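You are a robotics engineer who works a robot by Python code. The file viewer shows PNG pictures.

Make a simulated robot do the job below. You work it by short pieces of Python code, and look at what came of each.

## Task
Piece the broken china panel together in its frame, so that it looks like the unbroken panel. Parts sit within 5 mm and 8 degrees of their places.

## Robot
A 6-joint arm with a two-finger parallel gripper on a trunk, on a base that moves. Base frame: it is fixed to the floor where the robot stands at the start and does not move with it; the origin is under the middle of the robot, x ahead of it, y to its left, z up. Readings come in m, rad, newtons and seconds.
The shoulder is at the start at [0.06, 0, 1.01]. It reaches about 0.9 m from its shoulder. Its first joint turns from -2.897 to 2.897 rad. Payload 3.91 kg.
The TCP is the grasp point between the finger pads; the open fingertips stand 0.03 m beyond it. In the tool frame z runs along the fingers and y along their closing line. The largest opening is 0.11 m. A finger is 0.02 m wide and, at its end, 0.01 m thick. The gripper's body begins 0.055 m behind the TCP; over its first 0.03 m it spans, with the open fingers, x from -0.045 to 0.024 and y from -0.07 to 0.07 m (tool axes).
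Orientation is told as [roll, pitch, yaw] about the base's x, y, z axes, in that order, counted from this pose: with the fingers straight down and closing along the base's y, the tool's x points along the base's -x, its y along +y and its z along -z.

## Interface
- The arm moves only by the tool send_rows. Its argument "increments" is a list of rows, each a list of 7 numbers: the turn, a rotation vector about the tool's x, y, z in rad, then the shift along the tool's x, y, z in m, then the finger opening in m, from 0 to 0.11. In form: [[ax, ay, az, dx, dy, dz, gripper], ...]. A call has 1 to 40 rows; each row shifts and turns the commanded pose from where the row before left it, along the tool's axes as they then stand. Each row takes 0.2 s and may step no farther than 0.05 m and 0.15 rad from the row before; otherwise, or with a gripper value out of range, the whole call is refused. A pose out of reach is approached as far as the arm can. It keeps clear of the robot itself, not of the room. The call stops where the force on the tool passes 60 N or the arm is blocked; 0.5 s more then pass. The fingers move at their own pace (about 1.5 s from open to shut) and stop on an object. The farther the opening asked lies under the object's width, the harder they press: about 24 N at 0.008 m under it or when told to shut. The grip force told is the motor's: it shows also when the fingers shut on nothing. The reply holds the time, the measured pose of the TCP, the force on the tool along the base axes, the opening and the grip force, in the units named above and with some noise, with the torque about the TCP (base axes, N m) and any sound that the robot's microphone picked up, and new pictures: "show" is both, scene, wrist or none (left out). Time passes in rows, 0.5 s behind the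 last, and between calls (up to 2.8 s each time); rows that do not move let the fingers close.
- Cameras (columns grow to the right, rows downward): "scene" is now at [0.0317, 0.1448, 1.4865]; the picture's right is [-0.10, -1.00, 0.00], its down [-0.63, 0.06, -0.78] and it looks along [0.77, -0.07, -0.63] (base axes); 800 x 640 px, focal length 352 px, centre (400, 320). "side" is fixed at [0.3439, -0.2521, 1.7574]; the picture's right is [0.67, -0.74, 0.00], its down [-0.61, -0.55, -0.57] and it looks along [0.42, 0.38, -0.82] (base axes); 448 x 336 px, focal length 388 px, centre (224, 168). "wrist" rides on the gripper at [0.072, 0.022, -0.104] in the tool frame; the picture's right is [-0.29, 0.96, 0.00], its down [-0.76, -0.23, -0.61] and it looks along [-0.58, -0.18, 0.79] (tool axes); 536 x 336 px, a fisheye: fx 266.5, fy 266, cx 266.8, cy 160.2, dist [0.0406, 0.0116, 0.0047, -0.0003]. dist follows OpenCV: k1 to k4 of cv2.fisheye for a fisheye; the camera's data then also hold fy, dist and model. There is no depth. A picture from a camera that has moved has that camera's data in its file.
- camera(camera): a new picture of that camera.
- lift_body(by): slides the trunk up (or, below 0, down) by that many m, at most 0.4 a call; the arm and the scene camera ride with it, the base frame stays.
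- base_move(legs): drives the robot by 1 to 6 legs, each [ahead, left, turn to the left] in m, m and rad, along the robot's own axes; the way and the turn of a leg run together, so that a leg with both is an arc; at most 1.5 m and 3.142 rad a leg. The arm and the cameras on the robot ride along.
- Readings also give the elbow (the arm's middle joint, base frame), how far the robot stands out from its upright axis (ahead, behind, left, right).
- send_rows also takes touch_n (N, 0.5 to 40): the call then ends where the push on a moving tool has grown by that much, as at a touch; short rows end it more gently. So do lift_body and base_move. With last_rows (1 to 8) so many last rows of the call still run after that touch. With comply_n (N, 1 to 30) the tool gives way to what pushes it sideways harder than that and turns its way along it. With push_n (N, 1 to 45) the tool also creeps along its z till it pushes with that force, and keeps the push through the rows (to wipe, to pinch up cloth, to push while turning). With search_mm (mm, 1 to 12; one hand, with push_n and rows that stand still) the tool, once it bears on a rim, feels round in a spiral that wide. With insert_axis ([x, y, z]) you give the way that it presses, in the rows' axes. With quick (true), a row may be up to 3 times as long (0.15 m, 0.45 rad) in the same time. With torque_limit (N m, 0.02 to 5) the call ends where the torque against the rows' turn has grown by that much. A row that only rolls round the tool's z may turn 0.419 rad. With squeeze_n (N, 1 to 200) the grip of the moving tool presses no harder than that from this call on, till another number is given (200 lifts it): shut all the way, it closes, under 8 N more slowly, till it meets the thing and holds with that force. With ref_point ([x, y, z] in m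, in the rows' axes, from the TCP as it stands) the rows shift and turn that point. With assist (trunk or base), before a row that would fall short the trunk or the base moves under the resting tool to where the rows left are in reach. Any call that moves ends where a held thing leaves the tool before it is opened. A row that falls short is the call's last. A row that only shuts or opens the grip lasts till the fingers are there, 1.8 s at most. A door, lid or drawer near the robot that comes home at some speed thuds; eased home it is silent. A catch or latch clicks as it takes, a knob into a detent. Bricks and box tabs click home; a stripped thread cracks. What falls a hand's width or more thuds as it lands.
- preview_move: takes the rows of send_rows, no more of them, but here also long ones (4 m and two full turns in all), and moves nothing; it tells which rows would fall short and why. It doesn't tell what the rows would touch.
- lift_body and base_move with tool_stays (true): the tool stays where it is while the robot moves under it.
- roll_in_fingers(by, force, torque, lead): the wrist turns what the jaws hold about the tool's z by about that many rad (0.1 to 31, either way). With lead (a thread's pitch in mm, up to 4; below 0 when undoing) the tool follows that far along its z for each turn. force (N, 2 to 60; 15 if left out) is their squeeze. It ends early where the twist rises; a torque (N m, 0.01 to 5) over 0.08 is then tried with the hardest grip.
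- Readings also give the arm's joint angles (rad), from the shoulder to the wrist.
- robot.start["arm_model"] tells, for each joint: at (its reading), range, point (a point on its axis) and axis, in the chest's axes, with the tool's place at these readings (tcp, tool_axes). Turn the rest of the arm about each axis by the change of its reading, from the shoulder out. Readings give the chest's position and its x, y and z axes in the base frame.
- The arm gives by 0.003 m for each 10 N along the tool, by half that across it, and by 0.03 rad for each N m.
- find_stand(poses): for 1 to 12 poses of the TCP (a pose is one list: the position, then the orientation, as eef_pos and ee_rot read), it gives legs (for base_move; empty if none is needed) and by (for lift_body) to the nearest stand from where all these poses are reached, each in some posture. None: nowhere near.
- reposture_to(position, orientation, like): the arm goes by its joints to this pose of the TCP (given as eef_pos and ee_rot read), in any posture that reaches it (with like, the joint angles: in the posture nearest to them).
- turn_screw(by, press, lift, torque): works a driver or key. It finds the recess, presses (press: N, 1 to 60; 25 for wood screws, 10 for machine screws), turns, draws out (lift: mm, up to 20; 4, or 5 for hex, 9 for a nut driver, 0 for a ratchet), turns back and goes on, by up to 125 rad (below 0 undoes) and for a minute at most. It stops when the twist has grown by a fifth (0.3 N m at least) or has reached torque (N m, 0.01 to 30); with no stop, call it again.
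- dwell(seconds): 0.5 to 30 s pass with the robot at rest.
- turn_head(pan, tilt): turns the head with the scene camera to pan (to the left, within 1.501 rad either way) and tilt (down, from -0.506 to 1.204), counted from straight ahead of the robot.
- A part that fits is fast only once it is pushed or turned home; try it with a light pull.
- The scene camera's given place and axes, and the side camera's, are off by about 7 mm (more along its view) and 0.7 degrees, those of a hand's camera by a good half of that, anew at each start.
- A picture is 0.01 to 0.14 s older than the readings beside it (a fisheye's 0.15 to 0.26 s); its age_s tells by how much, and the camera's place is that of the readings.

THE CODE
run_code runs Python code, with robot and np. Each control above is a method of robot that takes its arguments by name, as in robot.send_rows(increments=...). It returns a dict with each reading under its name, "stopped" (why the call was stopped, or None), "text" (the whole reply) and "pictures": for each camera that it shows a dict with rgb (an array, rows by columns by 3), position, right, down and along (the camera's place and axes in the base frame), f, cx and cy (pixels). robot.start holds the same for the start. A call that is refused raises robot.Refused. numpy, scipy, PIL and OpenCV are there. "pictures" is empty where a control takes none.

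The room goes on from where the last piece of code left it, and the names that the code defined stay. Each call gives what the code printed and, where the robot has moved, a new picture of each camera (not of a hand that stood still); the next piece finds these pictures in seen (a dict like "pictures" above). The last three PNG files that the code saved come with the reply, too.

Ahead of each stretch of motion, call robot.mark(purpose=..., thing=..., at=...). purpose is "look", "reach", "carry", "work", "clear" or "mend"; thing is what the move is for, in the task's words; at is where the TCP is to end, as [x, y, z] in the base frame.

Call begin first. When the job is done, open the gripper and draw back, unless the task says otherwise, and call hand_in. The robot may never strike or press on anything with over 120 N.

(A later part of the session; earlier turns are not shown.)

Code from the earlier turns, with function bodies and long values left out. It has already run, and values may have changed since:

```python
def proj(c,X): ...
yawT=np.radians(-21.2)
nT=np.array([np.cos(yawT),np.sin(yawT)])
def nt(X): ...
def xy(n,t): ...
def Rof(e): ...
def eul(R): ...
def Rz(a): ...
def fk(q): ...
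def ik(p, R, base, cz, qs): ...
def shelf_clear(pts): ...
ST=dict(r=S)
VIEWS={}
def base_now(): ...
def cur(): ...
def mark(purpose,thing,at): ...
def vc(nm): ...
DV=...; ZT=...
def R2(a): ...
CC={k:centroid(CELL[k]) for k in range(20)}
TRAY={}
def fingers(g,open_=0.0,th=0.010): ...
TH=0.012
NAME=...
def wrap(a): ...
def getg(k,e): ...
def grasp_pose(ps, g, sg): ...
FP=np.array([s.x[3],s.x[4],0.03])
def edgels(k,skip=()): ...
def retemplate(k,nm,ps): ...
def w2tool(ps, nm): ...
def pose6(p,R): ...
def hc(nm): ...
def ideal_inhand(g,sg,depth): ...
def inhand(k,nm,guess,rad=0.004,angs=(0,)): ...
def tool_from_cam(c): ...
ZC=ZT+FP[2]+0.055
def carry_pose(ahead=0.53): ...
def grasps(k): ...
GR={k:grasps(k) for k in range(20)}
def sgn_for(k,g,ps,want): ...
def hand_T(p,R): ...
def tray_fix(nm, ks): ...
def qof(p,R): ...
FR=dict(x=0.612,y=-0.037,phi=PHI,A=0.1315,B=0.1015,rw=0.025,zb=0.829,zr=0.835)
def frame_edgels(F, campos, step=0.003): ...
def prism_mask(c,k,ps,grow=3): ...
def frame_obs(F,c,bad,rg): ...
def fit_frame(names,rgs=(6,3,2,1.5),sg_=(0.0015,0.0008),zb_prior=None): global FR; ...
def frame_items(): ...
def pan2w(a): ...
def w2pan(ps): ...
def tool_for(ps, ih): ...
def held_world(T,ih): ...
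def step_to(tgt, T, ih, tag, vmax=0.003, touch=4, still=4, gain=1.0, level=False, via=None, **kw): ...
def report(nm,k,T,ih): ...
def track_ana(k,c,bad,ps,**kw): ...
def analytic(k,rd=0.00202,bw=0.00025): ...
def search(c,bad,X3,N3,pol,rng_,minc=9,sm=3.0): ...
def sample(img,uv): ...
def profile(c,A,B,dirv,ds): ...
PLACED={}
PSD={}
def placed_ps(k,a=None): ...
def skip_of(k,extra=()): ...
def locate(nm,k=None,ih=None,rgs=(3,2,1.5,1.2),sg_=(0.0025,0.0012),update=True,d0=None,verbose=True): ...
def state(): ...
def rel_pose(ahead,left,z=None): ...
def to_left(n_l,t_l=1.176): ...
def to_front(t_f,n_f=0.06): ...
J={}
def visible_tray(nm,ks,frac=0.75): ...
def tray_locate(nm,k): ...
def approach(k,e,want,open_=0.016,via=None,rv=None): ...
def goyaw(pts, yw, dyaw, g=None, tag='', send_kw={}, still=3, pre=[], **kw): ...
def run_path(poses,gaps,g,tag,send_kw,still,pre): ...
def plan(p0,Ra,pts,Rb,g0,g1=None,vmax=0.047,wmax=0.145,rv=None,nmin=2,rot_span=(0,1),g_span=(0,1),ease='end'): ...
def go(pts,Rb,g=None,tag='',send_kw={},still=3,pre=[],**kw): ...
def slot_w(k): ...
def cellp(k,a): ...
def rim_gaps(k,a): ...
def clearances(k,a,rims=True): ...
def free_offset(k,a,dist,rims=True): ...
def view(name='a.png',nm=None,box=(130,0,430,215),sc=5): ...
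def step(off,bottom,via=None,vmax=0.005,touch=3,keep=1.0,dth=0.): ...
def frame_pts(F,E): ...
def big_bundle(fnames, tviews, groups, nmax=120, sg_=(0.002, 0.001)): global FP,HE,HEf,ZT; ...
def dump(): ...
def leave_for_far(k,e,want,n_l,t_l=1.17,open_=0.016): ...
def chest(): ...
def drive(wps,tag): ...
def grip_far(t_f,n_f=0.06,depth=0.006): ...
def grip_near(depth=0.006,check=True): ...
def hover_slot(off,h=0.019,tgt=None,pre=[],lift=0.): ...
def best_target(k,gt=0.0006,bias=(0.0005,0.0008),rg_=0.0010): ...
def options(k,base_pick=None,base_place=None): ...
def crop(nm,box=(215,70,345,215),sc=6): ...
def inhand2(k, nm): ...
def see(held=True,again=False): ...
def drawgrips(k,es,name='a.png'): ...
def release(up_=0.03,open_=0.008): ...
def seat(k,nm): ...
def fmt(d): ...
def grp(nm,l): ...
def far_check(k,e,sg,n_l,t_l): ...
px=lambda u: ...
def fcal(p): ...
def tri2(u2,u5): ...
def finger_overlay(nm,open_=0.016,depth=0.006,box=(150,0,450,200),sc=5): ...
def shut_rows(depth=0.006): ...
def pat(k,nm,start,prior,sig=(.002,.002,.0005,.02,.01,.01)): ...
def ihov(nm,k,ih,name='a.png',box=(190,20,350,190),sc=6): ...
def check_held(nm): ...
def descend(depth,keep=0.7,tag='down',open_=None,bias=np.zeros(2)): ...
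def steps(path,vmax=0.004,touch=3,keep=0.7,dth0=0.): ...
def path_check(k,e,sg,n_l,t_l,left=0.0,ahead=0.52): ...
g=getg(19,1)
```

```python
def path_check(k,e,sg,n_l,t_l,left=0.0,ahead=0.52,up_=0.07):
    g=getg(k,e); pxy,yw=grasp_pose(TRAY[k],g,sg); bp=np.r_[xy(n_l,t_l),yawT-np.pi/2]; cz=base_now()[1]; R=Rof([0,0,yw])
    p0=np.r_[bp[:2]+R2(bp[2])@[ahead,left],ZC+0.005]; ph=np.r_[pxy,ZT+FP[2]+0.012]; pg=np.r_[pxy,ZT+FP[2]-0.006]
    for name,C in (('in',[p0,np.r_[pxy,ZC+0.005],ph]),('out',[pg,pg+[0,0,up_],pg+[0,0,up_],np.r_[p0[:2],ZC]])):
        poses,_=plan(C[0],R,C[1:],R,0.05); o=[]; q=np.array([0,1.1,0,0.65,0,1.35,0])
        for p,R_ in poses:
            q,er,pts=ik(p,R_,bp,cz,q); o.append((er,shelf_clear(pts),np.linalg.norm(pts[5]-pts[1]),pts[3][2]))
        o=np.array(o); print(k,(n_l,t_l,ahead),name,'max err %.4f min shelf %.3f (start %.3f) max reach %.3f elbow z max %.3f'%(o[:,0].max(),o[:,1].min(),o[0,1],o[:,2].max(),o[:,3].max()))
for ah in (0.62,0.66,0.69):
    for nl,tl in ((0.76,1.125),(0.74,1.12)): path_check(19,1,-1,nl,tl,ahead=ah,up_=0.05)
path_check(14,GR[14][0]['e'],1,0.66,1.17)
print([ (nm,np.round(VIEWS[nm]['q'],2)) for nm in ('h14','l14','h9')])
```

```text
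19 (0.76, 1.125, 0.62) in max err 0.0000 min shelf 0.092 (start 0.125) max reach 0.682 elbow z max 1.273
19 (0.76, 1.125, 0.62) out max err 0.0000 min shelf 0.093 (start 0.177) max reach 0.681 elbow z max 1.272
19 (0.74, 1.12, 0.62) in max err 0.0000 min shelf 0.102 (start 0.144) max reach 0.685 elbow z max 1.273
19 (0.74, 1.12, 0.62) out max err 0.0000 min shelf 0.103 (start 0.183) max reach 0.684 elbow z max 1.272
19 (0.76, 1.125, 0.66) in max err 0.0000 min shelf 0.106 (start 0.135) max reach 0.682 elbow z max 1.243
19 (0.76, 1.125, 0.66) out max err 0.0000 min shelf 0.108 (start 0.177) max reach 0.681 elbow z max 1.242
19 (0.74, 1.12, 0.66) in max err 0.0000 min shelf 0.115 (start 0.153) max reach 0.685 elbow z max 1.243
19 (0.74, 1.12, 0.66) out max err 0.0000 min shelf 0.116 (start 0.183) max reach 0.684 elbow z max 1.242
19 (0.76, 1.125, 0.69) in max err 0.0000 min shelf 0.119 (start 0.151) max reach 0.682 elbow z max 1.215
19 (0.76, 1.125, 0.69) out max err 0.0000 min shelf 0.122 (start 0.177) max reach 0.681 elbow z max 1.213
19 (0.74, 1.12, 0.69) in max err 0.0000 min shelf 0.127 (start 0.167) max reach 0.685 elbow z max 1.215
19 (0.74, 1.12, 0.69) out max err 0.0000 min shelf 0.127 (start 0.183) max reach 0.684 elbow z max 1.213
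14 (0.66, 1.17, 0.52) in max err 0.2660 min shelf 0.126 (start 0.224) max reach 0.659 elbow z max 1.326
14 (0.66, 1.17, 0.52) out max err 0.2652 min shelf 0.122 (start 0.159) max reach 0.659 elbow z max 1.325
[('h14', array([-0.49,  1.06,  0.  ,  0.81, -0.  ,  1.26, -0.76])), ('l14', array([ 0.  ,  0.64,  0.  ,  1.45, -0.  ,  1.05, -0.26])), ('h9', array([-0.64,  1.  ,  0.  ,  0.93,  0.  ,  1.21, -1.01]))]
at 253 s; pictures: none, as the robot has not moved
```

```python
def leave_for_far(k,e,want,n_l,t_l=1.17,open_=0.016,ahead=0.52,left=0.05,frac=0.5,two=False):
    g=getg(k,e); sg=sgn_for(k,g,TRAY[k],want); pxy,yw=grasp_pose(TRAY[k],g,sg)
    mark('reach',NAME[k],np.r_[pxy,ZT+FP[2]-0.006]); p0,Ra=ST['cmd']; b,cz=base_now(); y0=eul(Ra)[2]
    rel_end=wrap(yw-(yawT-np.pi/2)-0.45)+0.45; rel0=wrap(y0-b[2]+0.3)-0.3; dy=frac*(rel_end-rel0)
    r=goyaw([np.r_[p0[:2],ZC+0.005],rel_pose(ahead,left)],y0+dy,dy,g=round(g['w']+open_,4),tag='leave',still=0,ease='both')
    if r['stopped']: return r
    if two:
        r=drive([(0.05,0.806,0),(0.42,1.176,-np.pi/2)],'to left')
        if r['stopped']: return r
        r=drive([(n_l,t_l,-np.pi/2)],'along')
    else: r=to_left(n_l,t_l)
    if r['stopped']: return r
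    b,cz=base_now(); n_,t_=nt(b)[:2]
    p0=ST['cmd'][0]; R=Rof([0,0,yw]); poses,_=plan(p0,R,[np.r_[pxy,ZC+0.005],np.r_[pxy,ZT+FP[2]+0.012]],R,0.05); q=np.array(ST['r']['joint angles']); o=[]
    for p,R_ in poses:
        q,er,pts=ik(p,R_,b,cz,q); o.append((er,shelf_clear(pts)))
    o=np.array(o); print('path: max err %.4f min shelf %.3f'%(o[:,0].max(),o[:,1].min()))
    if o[:,1].min()<0.10 or o[:,0].max()>2e-3: print('HOLD'); return r
    return approach(k,e,want,open_)
r=leave_for_far(19,1,yawT+np.radians(-95),0.75,1.125,open_=0.016,ahead=0.675,left=0.0,frac=1.0,two=True)
```

```text
t 255.9 stop None pos [0.8919, 0.2007, 0.9226] rot [0.0, 0.005, -0.422] F [-0.2, 0.2, -0.5] gap 0.0727 grip 0.0 q [0.005, 1.014, 0.0, 0.764, 0.0, 1.367, 0.087]
   ["joints allow a turn about the tool's z of: [2.793, -2.967]"]
   rows 13 told-cmd mm [ 0.67 -2.22  0.17] mrad [ 0.4  4.1 -7.1] dq [-606.  115. -274.    0.  159.  178.] qerr [  2.8   6.8 -13.6  -0.9  10.7   4.6]
drive [[-0.029, 0.323, -0.042], [0.0, 0.581, -1.571]] t 261.8 None ['cut short: leg 2'] at [0.432 1.178] -91.3 gap 0.0727 0.1
   told-cmd [-2.3  1.1  2. ]
drive [[0.049, 0.319, 0.023]] t 264.0 None [] at [0.74  1.125] -89.4 gap 0.0727 0.0
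   told-cmd [-3.3  0.9  0.8]
path: max err 0.0000 min shelf 0.122
q [-0.41  1.36  0.    0.22 -0.    1.57  0.5 ] ik 0.0000 shelf 0.189 finger room (np.float64(11.3), 18) reach 0.689
t 267.3 stop None pos [1.105, 0.039, 0.8797] rot [-0.003, 0.006, -2.032] F [0.4, 0.3, -0.2] gap 0.0727 grip 0.0 q [-0.4, 1.372, 0.0, 0.185, 0.0, 1.588, 0.501]
   ['mean force: [0.29, 0.01, -0.23]', "joints allow a turn about the tool's z of: [2.443, -3.491]"]
   rows 13 told-cmd mm [-2.38 -2.1  -0.  ] mrad [ 6.7  1.6 -4.9] dq [-408.  344. -550.   -0.  206.  418.] qerr [  3.2  25.  -51.1  -1.3  32.9   1.7]
tray h19 [13, 17, 19] cc 0.93 [ 1.3 -1.3  0.4  0.7 -0.4  0.5] res 0.08
shard vs map [ 0.04 -0.1  -0.15  1.47  0.51 -3.24] res 0.08
at 267 s; pictures: scene, wrist, side
```

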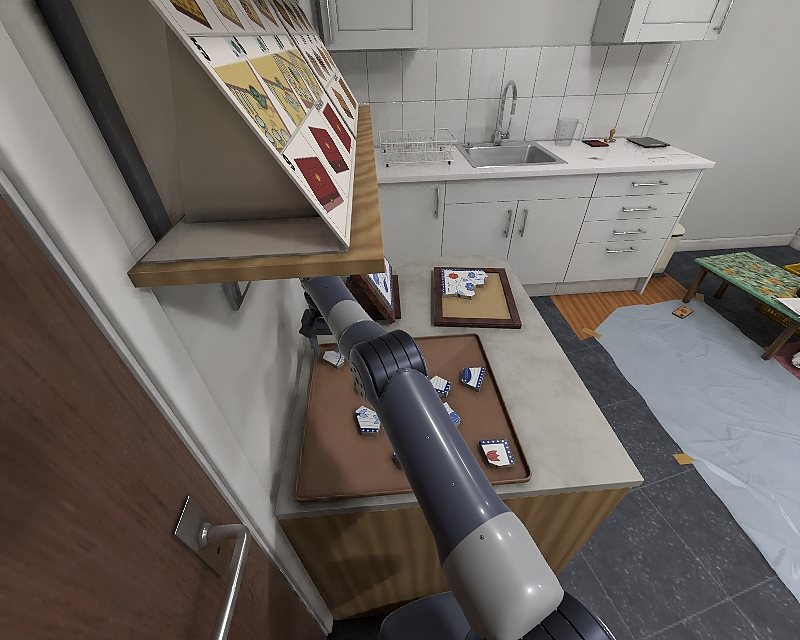

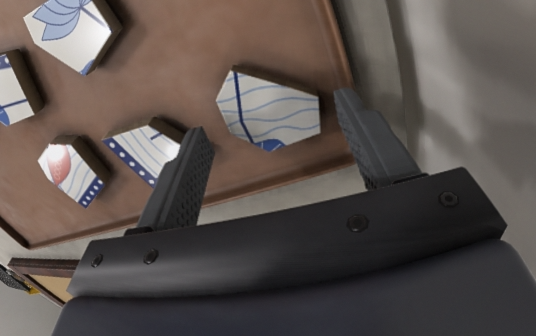

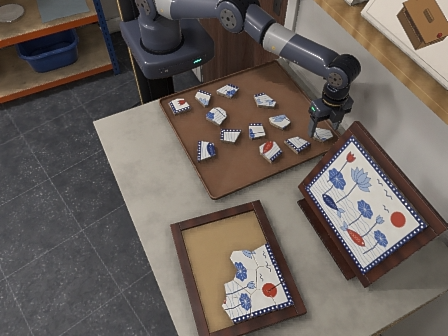

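```python
finger_overlay('h19',0.012)
c=vc('h19')
def rimprof(c,t_,n0=1.045,n1=1.085,z=None):
    ns=np.arange(n0,n1,0.001); X=np.array([np.r_[xy(n_,t_),z] for n_ in ns]); col=sample(c['rgb'].astype(np.float32),proj(c,X)[None])[0]
    return ns,col
for t_ in (0.47,0.46):
    ns,col=rimprof(c,t_,z=ZT-0.012); print(t_,[(round(float(n_),3),int(v[0]),int(v[2])) for n_,v in zip(ns,col)][8:])
```

```text
[[0.989, 0.431], [0.991, 0.451], [0.975, 0.453], [0.973, 0.433]]
[[1.045, 0.427], [1.047, 0.447], [1.063, 0.445], [1.061, 0.425]]
0.47 [(1.053, 112, 71), (1.054, 110, 70), (1.055, 108, 69), (1.056, 108, 69), (1.057, 106, 68), (1.058, 105, 67), (1.059, 104, 67), (1.06, 103, 67), (1.061, 105, 70), (1.062, 103, 68), (1.063, 97, 59), (1.064, 90, 51), (1.065, 88, 47), (1.066, 94, 50), (1.067, 117, 71), (1.068, 117, 72), (1.069, 94, 55), (1.07, 65, 40), (1.071, 27, 16), (1.072, 28, 21), (1.073, 33, 25), (1.074, 44, 35), (1.075, 53, 43), (1.076, 60, 50), (1.077, 74, 64), (1.078, 86, 75), (1.079, 90, 79), (1.08, 94, 83), (1.081, 100, 88), (1.082, 105, 93), (1.083, 112, 99), (1.084, 116, 102), (1.085, 117, 103)]
0.46 [(1.053, 108, 68), (1.054, 106, 66), (1.055, 103, 65), (1.056, 104, 66), (1.057, 103, 65), (1.058, 102, 65), (1.059, 101, 64), (1.06, 101, 65), (1.061, 104, 69), (1.062, 102, 66), (1.063, 94, 56), (1.064, 88, 49), (1.065, 85, 45), (1.066, 92, 49), (1.067, 113, 67), (1.068, 114, 69), (1.069, 91, 52), (1.07, 60, 36), (1.071, 28, 17), (1.072, 30, 23), (1.073, 39, 31), (1.074, 50, 40), (1.075, 55, 45), (1.076, 60, 49), (1.077, 69, 58), (1.078, 80, 69), (1.079, 88, 76), (1.08, 91, 79), (1.081, 95, 83), (1.082, 101, 89), (1.083, 106, 93), (1.084, 111, 97), (1.085, 112, 98)]
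at 267 s; pictures: a.png
```

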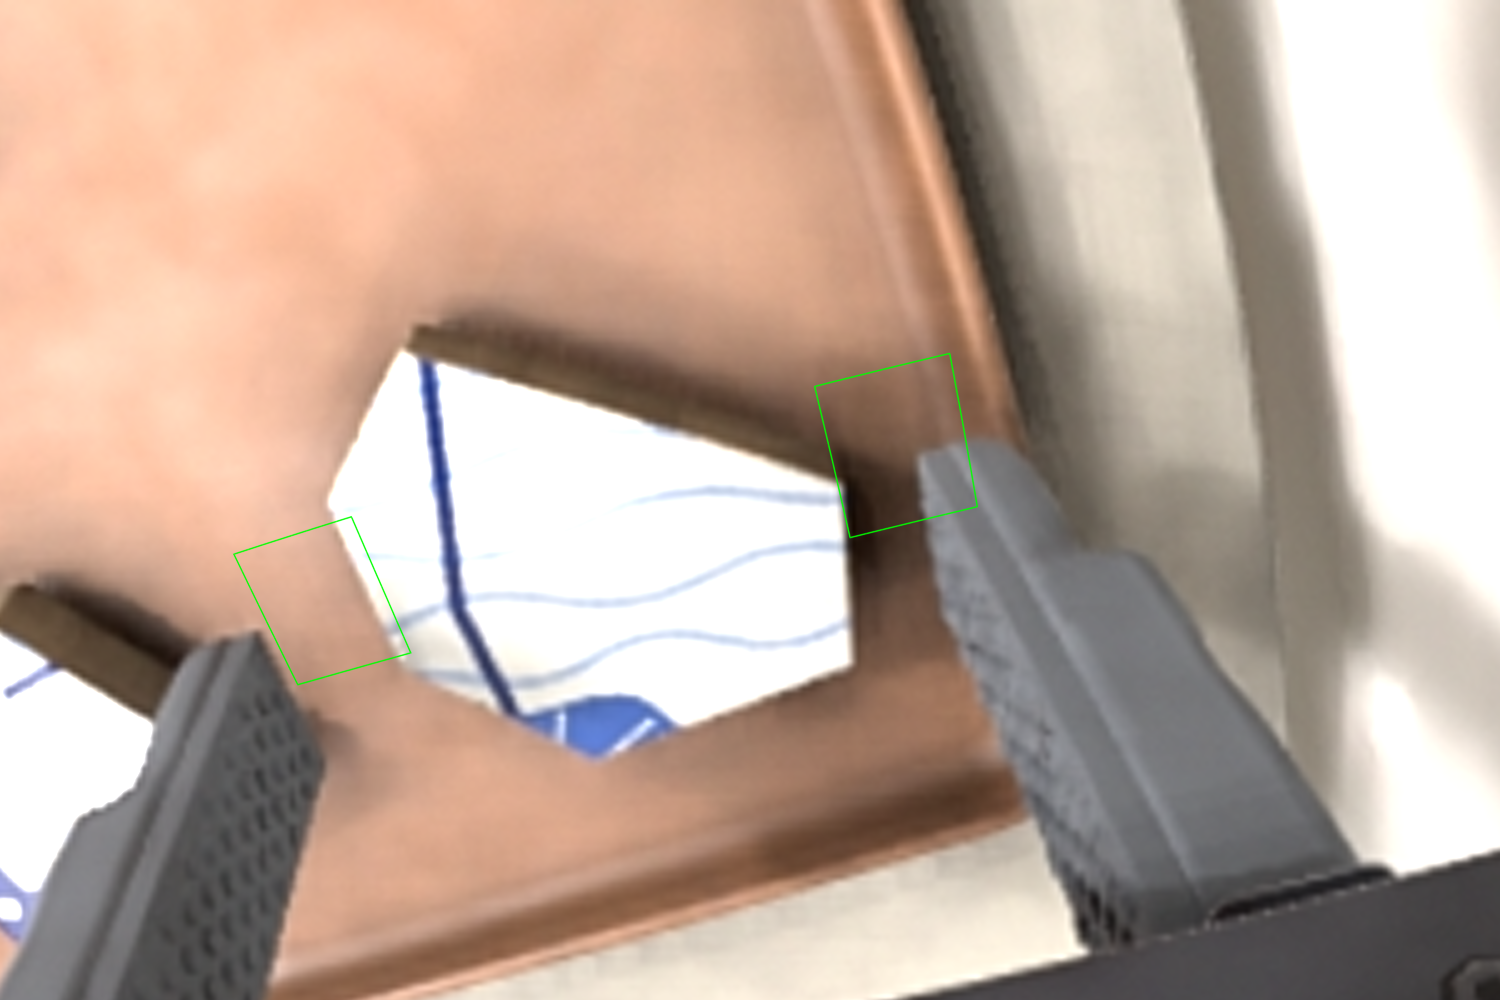

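```python
r=descend(0.0056,keep=0.7,open_=0.0105,bias=-0.0008*nT)
```

```text
step [  0.46   1.97 -17.02] 6.0
t 269.3 stop None pos [1.1058, 0.0418, 0.8623] rot [-0.005, 0.006, -2.032] F [0.1, -0.2, 0.8] gap 0.0676 grip 0.1 q [-0.401, 1.368, 0.0, 0.243, -0.002, 1.536, 0.503]
   ['mean force: [-0.1, -0.03, -0.03]', "joints allow a turn about the tool's z of: [2.443, -3.491]"]
   rows 9 told-cmd mm [-2.65 -0.87  0.82] mrad [  6.8   1.8 -10.7] dq [ -1.   2.  48.   0. -49.  -5.] qerr [  3.5  13.  -29.1  -1.5  23.    7.3]
tray g19 [13, 17, 19] cc 0.95 [ 1.3 -1.6  0.2  0.7 -0.8  0.9] res 0.07
in hand 19 cc 0.95 rms 0.10 n 638 depth 5.47 vs guess [ 0.23  2.08 -0.13  7.03] tilt [11.3 -3.9] sd [0.08 0.04 0.14 2.2  3.61 3.98]
at 269 s; pictures: scene, wrist, side
```

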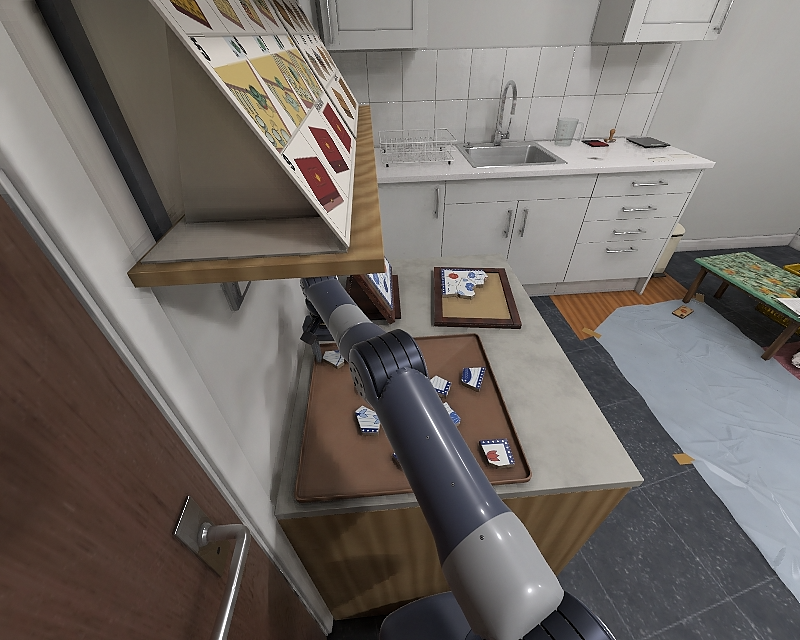

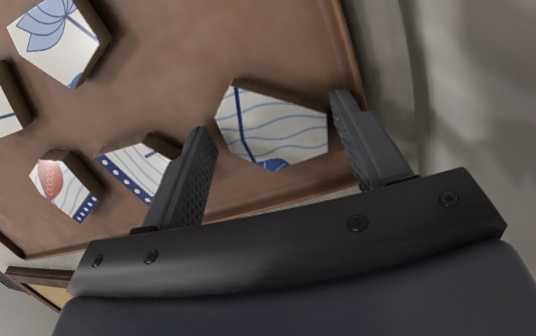

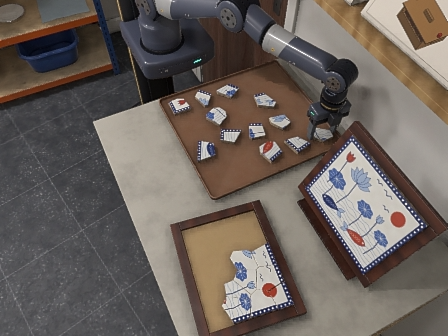

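```python
def grip_far(t_f,n_f=0.06,depth=0.006,ahead=0.53,up_=0.07,frac=0.55,two=False):
    k=J['k']; mark('carry',NAME[k],tool_for(slot_w(k),J['ih'])[0]); pre=shut_rows(depth)
    p0,Ra=ST['cmd']; yp=slot_w(k)[3]-J['ih'][3]; y0=eul(Ra)[2]
    b,cz=base_now(); rel_end=wrap(yp-yawT+0.3)-0.3; rel0=wrap(y0-b[2]-0.45)+0.45; dy=frac*(rel_end-rel0); print('turn',np.degrees(dy))
    r=goyaw([p0+[0,0,up_],p0+[0,0,up_],rel_pose(ahead,0)],y0+dy,dy,pre=pre,tag='lift%d'%k,rot_span=(0.12,1),still=0,ease='start',vmax=0.042)
    if r['stopped'] or not check_held('l%d'%k): print('NOT HELD WELL'); return False
    if two:
        r=drive([(0.42,1.176,-np.pi/2),(0.05,0.806,0)],'to front')
        if r['stopped']: return False
        r=drive([(n_f,t_f,0)],'along')
    else: r=to_front(t_f,n_f)
    return not r['stopped']
options(17,(0.10,0.44,0),(0.10,0.44,0))
ok=grip_far(0.44,0.103,0.0056,ahead=0.67,up_=0.05,two=True); print(ok)
```

```text
17 e5 w 57.5 com -6.6 room (np.float64(11.0), 18) over [[], []]
     sg +1 pick  -90 q7  1.60 err 0.0000 | place  152 q7 -3.00 err 0.1939  turn -4.60
     sg -1 pick   90 q7 -1.55 err 0.0000 | place  -28 q7 -0.21 err 0.0000  turn 1.34
17 e0 w 72.2 com -0.4 room (np.float64(7.6), 12) over [[14, 7], []]
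     sg +1 pick  -25 q7  0.45 err 0.0000 | place -143 q7  1.80 err 0.0000  turn 1.35
     sg -1 pick  155 q7 -2.69 err 0.0000 | place   37 q7 -1.34 err 0.0000  turn 1.35
17 e4 w 60.4 com 13.1 room (np.float64(17.1), 12) over [[], [7]]
     sg +1 pick -161 q7  2.82 err 0.0000 | place   81 q7 -2.09 err 0.0000  turn -4.91
     sg -1 pick   19 q7 -0.32 err 0.0000 | place  -99 q7  1.05 err 0.0000  turn 1.37
17 e3 w 59.5 com 13.7 room (np.float64(8.0), 18) over [[], [14]]
     sg +1 pick  106 q7 -1.81 err 0.0000 | place  -12 q7 -0.48 err 0.0000  turn 1.33
     sg -1 pick  -74 q7  1.33 err 0.0000 | place  168 q7 -3.00 err 0.3311  turn -4.33
17 e2 w 63.4 com -8.3 room (np.float64(14.0), 18) over [[], []]
     sg +1 pick   70 q7 -1.22 err 0.0000 | place  -48 q7  0.14 err 0.0000  turn 1.35
     sg -1 pick -110 q7  1.93 err 0.0000 | place  132 q7 -3.00 err 0.0010  turn -4.93
17 e1 w 61.8 com -24.9 room (np.float64(20.3), 12) over [[7], []]
     sg +1 pick   12 q7 -0.20 err 0.0000 | place -106 q7  1.20 err 0.0000  turn 1.40
     sg -1 pick -168 q7  2.94 err 0.0000 | place   74 q7 -1.94 err 0.0000  turn -4.88
turn 1.5551277106937358
t 272.8 stop None pos [0.8572, 0.1523, 0.9224] rot [-0.002, 0.006, -2.004] F [0.2, 0.2, -0.9] gap 0.0561 grip 23.5 q [0.005, 1.009, 0.0, 0.777, 0.0, 1.361, 0.068]
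   ["joints allow a turn about the tool's z of: [2.793, -2.967]"]
   rows 13 told-cmd mm [-4.96  0.01 -0.39] mrad [ 6.8 -2.7 -9. ] dq [ 404. -358.  528.   -0. -170. -431.] qerr [  7.6  10.7 -19.2   0.1  15.8   1.3]
in hand 19 cc 0.80 rms 0.15 n 552 depth 5.60 vs guess [ 0.08 -0.1   0.13  9.89] tilt [-2.3  0.5] sd [0.14 0.09 0.3  3.05 5.02 7.11]
  by pattern: depth 5.44 minus outline fit [ 0.15 -0.03 -0.16  3.09 10.72 -3.72] res 0.10 0.12
drive [[-0.052, -0.32, -0.011], [0.0, -0.581, 1.571]] t 278.8 None ['cut short: leg 2'] at [0.058 0.821] -0.9 gap 0.0561 24.1
   told-cmd [-0.5 -5.7 -1.2]
drive [[0.048, -0.381, 0.017]] t 281.2 None [] at [0.1   0.437] -0.7 gap 0.0561 24.0
   told-cmd [ 0.  -3.8 -0.8]
True
at 281 s; pictures: scene, wrist, side
```

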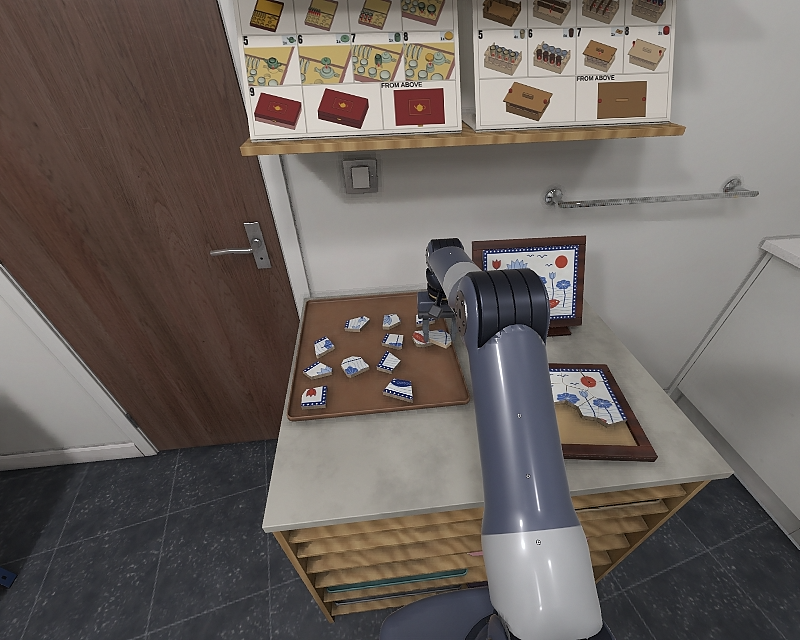

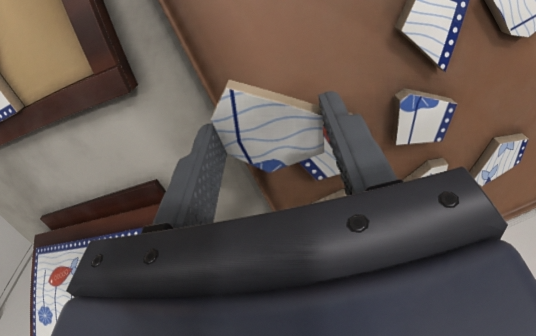

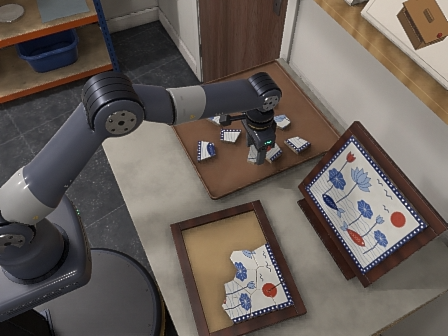

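```python
tg=best_target(19); off=free_offset(19,tg,0.005); print(off)
r=hover_slot(off,h=0.018,tgt=tg,lift=0); view()
```

```text
[-0.00293893 -0.00404508]
target [1.1 0.6 0. ] {7: 0.3, 5: 0.8, 4: 0.4} hover {7: 3.7, 5: 5.7, 4: 3.6}
t 284.9 stop None pos [0.5837, -0.0297, 0.8871] rot [-0.002, 0.008, -0.437] F [-0.2, -0.2, -0.5] gap 0.0561 grip 24.4 q [0.553, 0.693, 0.0, 1.482, -0.005, 0.97, -0.497]
   ['mean force: [0.27, -0.01, -0.75]', "joints allow a turn about the tool's z of: [3.491, -2.443]"]
   rows 15 told-cmd mm [-1.43 -0.2   0.46] mrad [  2.9   8.2 -11.9] dq [ 554. -308.  694.    0. -386. -576.] qerr [ 0.6  0.9 -3.4 -5.8  9.7 14.5]
in hand change [ 0.03 -0.01 -0.03 -0.46  0.49 -0.12] res 0.10/0.10 n 435 depth 5.49
locate s19_0 [-1.5 -0.9 -0.7 -1.1  0.4 -0.2] sd [0.21 0.18 0.08] frame pts 227 shards [9, 14, 7, 5, 4] res 0.06 
held-target [ -0.65  -5.28 -12.3 ] bottom 18.9 tips 25.4 gaps {7: 1.6, 5: 5.0, 4: 4.9} true-told [-0.6 -1.1  0.5] lean [4. 5.]
at 285 s; pictures: scene, wrist, side, a.png
```

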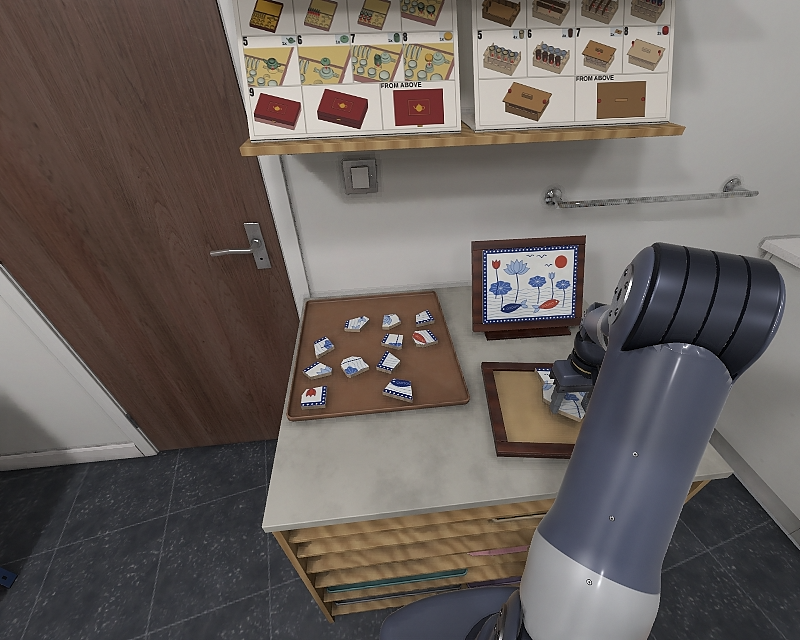

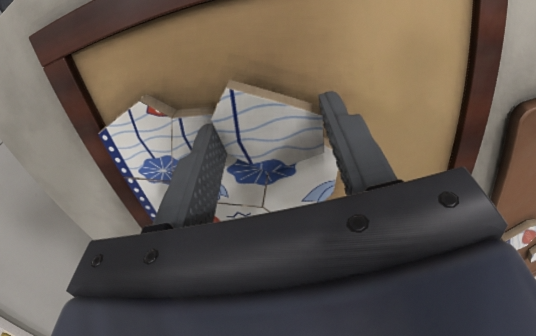

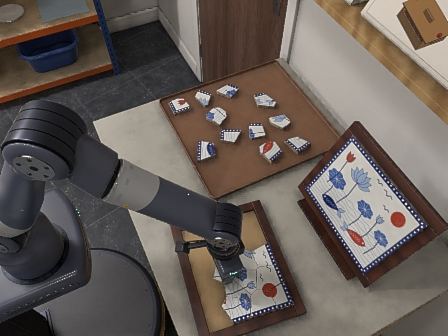

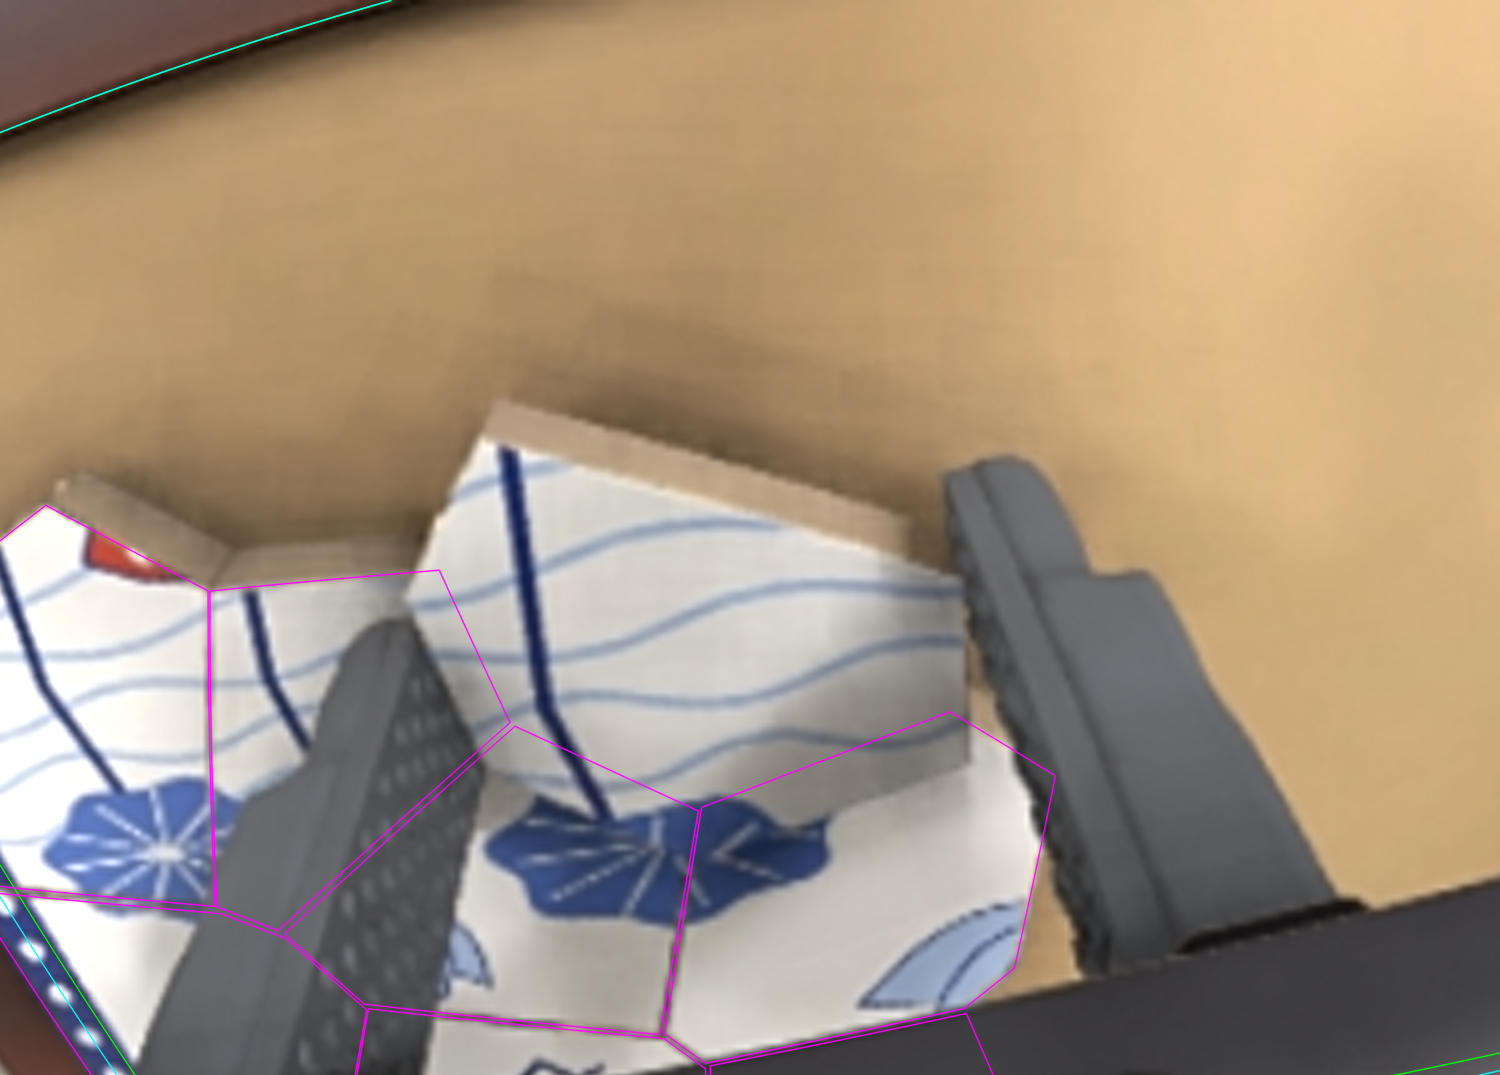

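```python
J['tgt']=best_target(19)
def good(tol=0.0012,maxb=None):
    e=J['a'][:3]-J['tgt']; tips=J['T'][0][2]-FP[2]-FR['zb']
    return np.linalg.norm(e[:2])<tol and abs(e[2])<0.015 and (tips<0.0145 if maxb is None else J['a'][3]-TH<maxb)
r=steps([((-2.4,-3.8),13),((-2.0,-2.8),7.2),((-0.4,-0.4),6.7)])
if good(): r=release(); view(); dump()
```

```text
step mm [  3.48  -2.75 -12.08] mrad 8.9
t 286.6 stop stopped in row 6: the force on the tool changed by as much as was asked; the commanded pose now lies on the row's line, as far along as the tool got pos [0.585, -0.0302, 0.8768] rot [-0.001, 0.01, -0.427] F [-0.1, 0.5, -0.8] gap 0.0561 grip 24.1 q [0.552, 0.721, 0.0, 1.477, -0.007, 0.949, -0.503]
   ["joints allow a turn about the tool's z of: [3.491, -2.443]", "stopped in row 6: the force on the tool changed by as much as was asked; the commanded pose now lies on the row's line, as far along as the tool got"]
   rows 10 told-cmd mm [-2.1   0.51  0.48] mrad [  2.7   9.3 -12.1] dq [ -2.  31.  -9.  -0. -22.  -6.] qerr [ 0.4 -1.  -0.  -7.1  8.8 15.9]
in hand change [ 0.03 -0.01 -0.02 -0.41  0.78 -0.09] res 0.10/0.10 n 434 depth 5.50
locate s19_1 [-0.8  0.6 -1.2 -0.4 -0.3 -0.4] sd [0.19 0.16 0.07] frame pts 245 shards [9, 14, 7, 5, 4] res 0.05  7 moved [0.1, 0.8, -1.5] (sd 0.11 n 76)
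held-target [-1.48 -2.23 -2.53] bottom 6.5 tips 13.1 gaps {7: 2.2, 5: 3.6, 4: 2.0} true-told [-0.5  0.   0.2] lean [5. 6.]
at 287 s; pictures: scene, wrist, side
```

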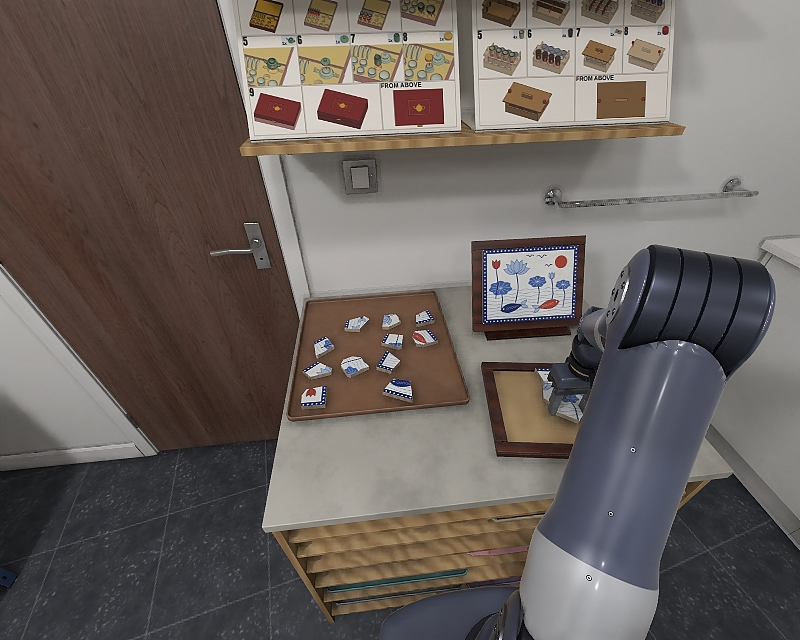

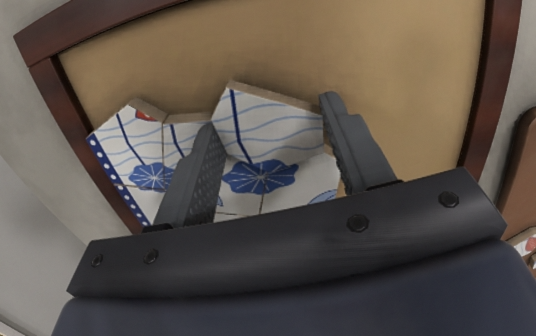

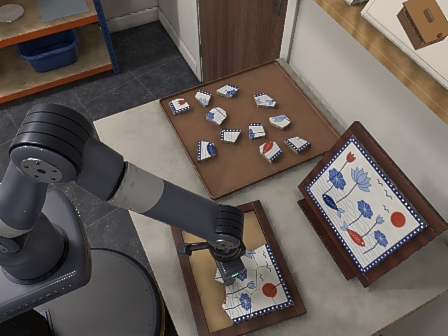

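```python
J['tgt']=best_target(19); print(np.round((J['tgt']-np.r_[CC[19],0])*1000,1),fmt(clearances(19,J['tgt'])))
r=steps([((-1.4,-2.1),7.6),((-0.2,-0.2),7.4)],vmax=0.002,keep=0.9)
if good(): r=release(); view(); dump()
```

```text
[1.4 0.4 0.1] {7: 0.2, 5: 0.8, 4: 0.3}
step mm [ 0.99 -2.28  0.87] mrad 2.5
t 288.0 stop None pos [0.5871, -0.0327, 0.8763] rot [-0.002, 0.006, -0.419] F [0.1, 0.8, -0.5] gap 0.0561 grip 24.7 q [0.553, 0.724, 0.0, 1.468, -0.003, 0.953, -0.513]
   ['mean force: [-0.13, -0.24, -0.82]', "joints allow a turn about the tool's z of: [3.491, -2.443]"]
   rows 6 told-cmd mm [-0.19 -0.54 -0.23] mrad [-1.3 -3.2  5. ] dq [  1.   3. -10.  -0.   6.  -4.] qerr [ 1.8 -0.2  1.3  2.1 -4.1 -8. ]
in hand change [ 0.03 -0.02 -0.04 -0.47  0.73 -0.17] res 0.10/0.10 n 444 depth 5.48
locate s19_2 [ 0.1  1.  -0.9  0.5 -0.  -0.1] sd [0.19 0.16 0.07] frame pts 241 shards [9, 14, 7, 5, 4] res 0.05  4 moved [-0.1, 0.4, 0.0] (sd 0.14 n 87)
held-target [-0.51  0.45  4.99] bottom 7.1 tips 13.6 gaps {7: 0.6, 5: 0.7, 4: 0.3} true-told [0.3 0.5 0.1] lean [4. 3.]
t 290.0 stop None pos [0.5869, -0.0303, 0.9078] rot [-0.001, 0.007, -0.419] F [0.2, 0.1, 0.4] gap 0.0648 grip 0.0 q [0.55, 0.672, 0.0, 1.45, -0.003, 1.023, -0.51]
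   ['mean force: [-0.13, 0.04, 0.11]', "joints allow a turn about the tool's z of: [3.491, -2.443]"]
   rows 8 told-cmd mm [2.76 1.27 0.74] mrad [-1.3 -2.8  5. ] dq [ -0. -51. -21.   0.  72.  -1.] qerr [-5.6 -1.  -0.9  1.7 -0.7 -0.2]
locate r19 [-0.4  0.4 -0.4 -1.2 -2.2 -0.6] sd [0.26 0.2  0.09] frame pts 251 shards [9, 14, 16, 7, 15, 5, 4, 19] res 0.06  7 moved [0.2, -2.1, -35.7] (sd 0.31 n 55) 19 moved [0.1, -0.3, -0.4] (sd 0.11 n 220)
seat: height 0.24 tilt [-0. -1.] sd [ 0.3  6.7 11.8] res 0.11 n 587
seat: height -0.29 tilt [-0. -2.] sd [ 1.4 12.8 20.5] res 0.10 n 483
gaps {7: -0.1, 5: 0.8, 4: 0.7}
laid: {3: [1.7, 1.0, 2.4], 9: [-0.2, 1.1, -4.3], 14: [-0.4, 0.8, -5.8], 16: [0.3, 0.4, 0.3], 7: [0.8, -0.7, -44.0], 15: [0.5, -0.4, -5.7], 5: [0.6, 0.7, -6.1], 4: [0.8, 0.1, 4.4], 19: [1.0, 0.6, 4.7]}
at 290 s; pictures: scene, wrist, side, a.png
```

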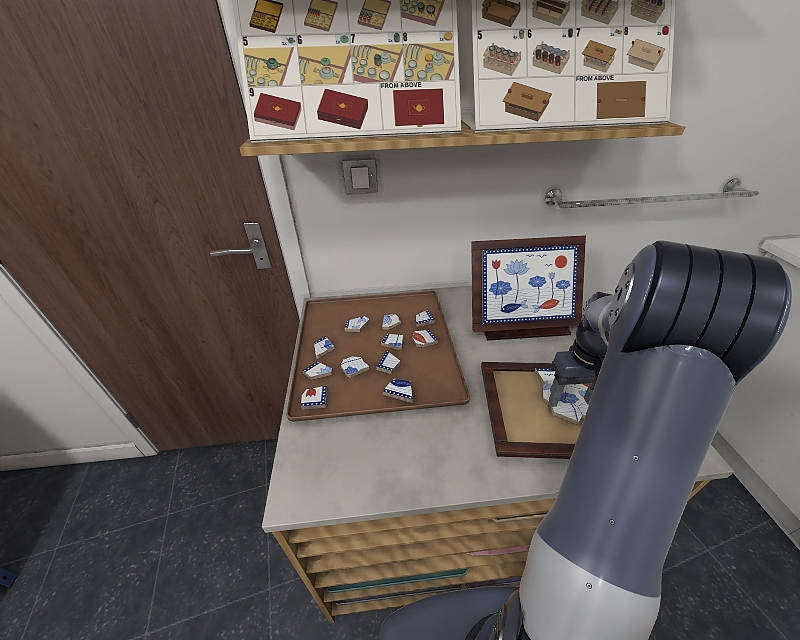

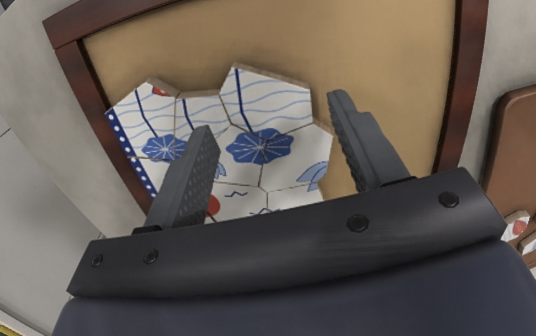

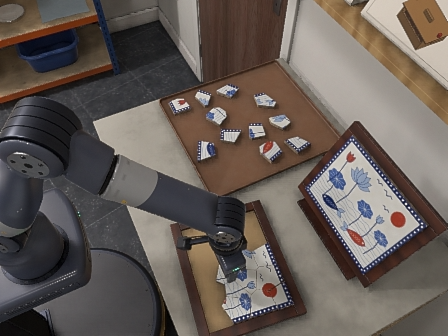

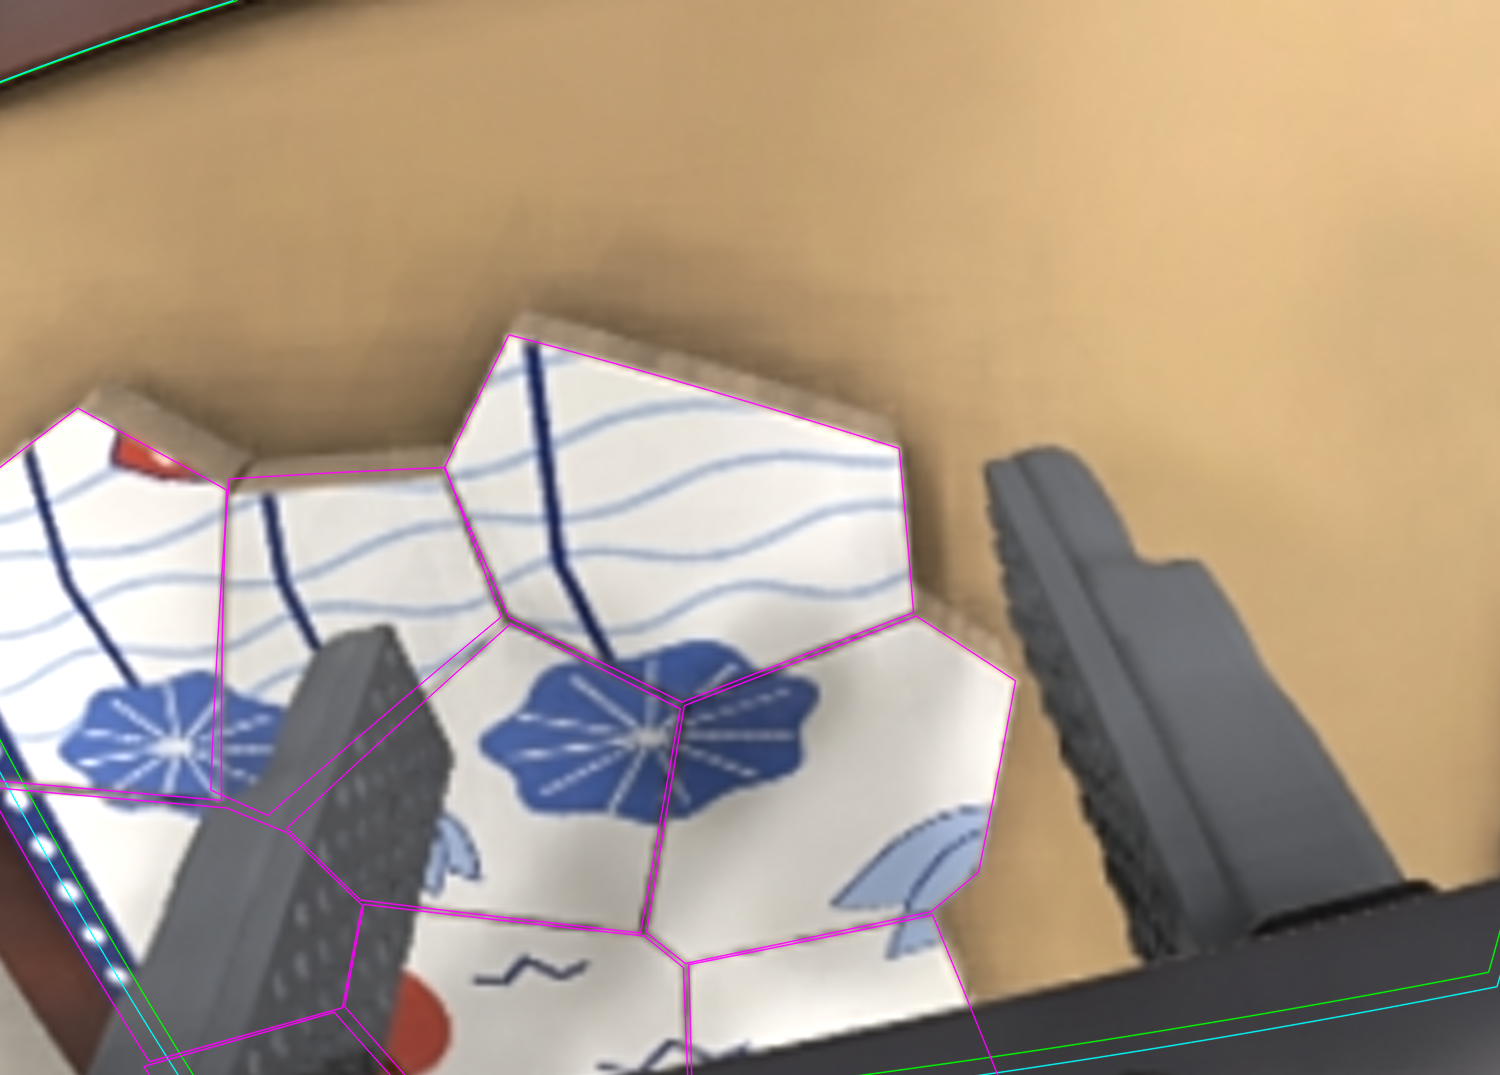

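```python
PLACED[7]=np.r_[CC[7],0]+np.array([0.5,1.6,-5])/1000; PSD[7]=0.0005
locate('r19',rgs=(1.5,1.2,1.2),d0=DV['r19']); state(); view(); print(fmt(clearances(7,PLACED[7])))
drawgrips(17,[5,0,4,2],'b.png')
```

```text
locate r19 [-0.6  0.3 -0.5 -1.2 -2.2 -0.6] sd [0.21 0.19 0.08] frame pts 251 shards [9, 14, 16, 7, 15, 5, 4, 19] res 0.05  7 moved [0.1, -0.1, -7.1] (sd 0.12 n 180)
laid: {3: [1.7, 1.0, 2.4], 9: [-0.2, 1.1, -4.0], 14: [-0.3, 0.8, -6.8], 16: [0.3, 0.4, 0.5], 7: [0.6, 1.5, -12.1], 15: [0.5, -0.4, -5.4], 5: [0.6, 0.7, -6.4], 4: [0.9, 0.1, 3.8], 19: [1.0, 0.6, 4.5]}
{9: 0.3, 14: 0.3, 5: 0.4, 19: 0.5}
at 290 s; pictures: a.png
```

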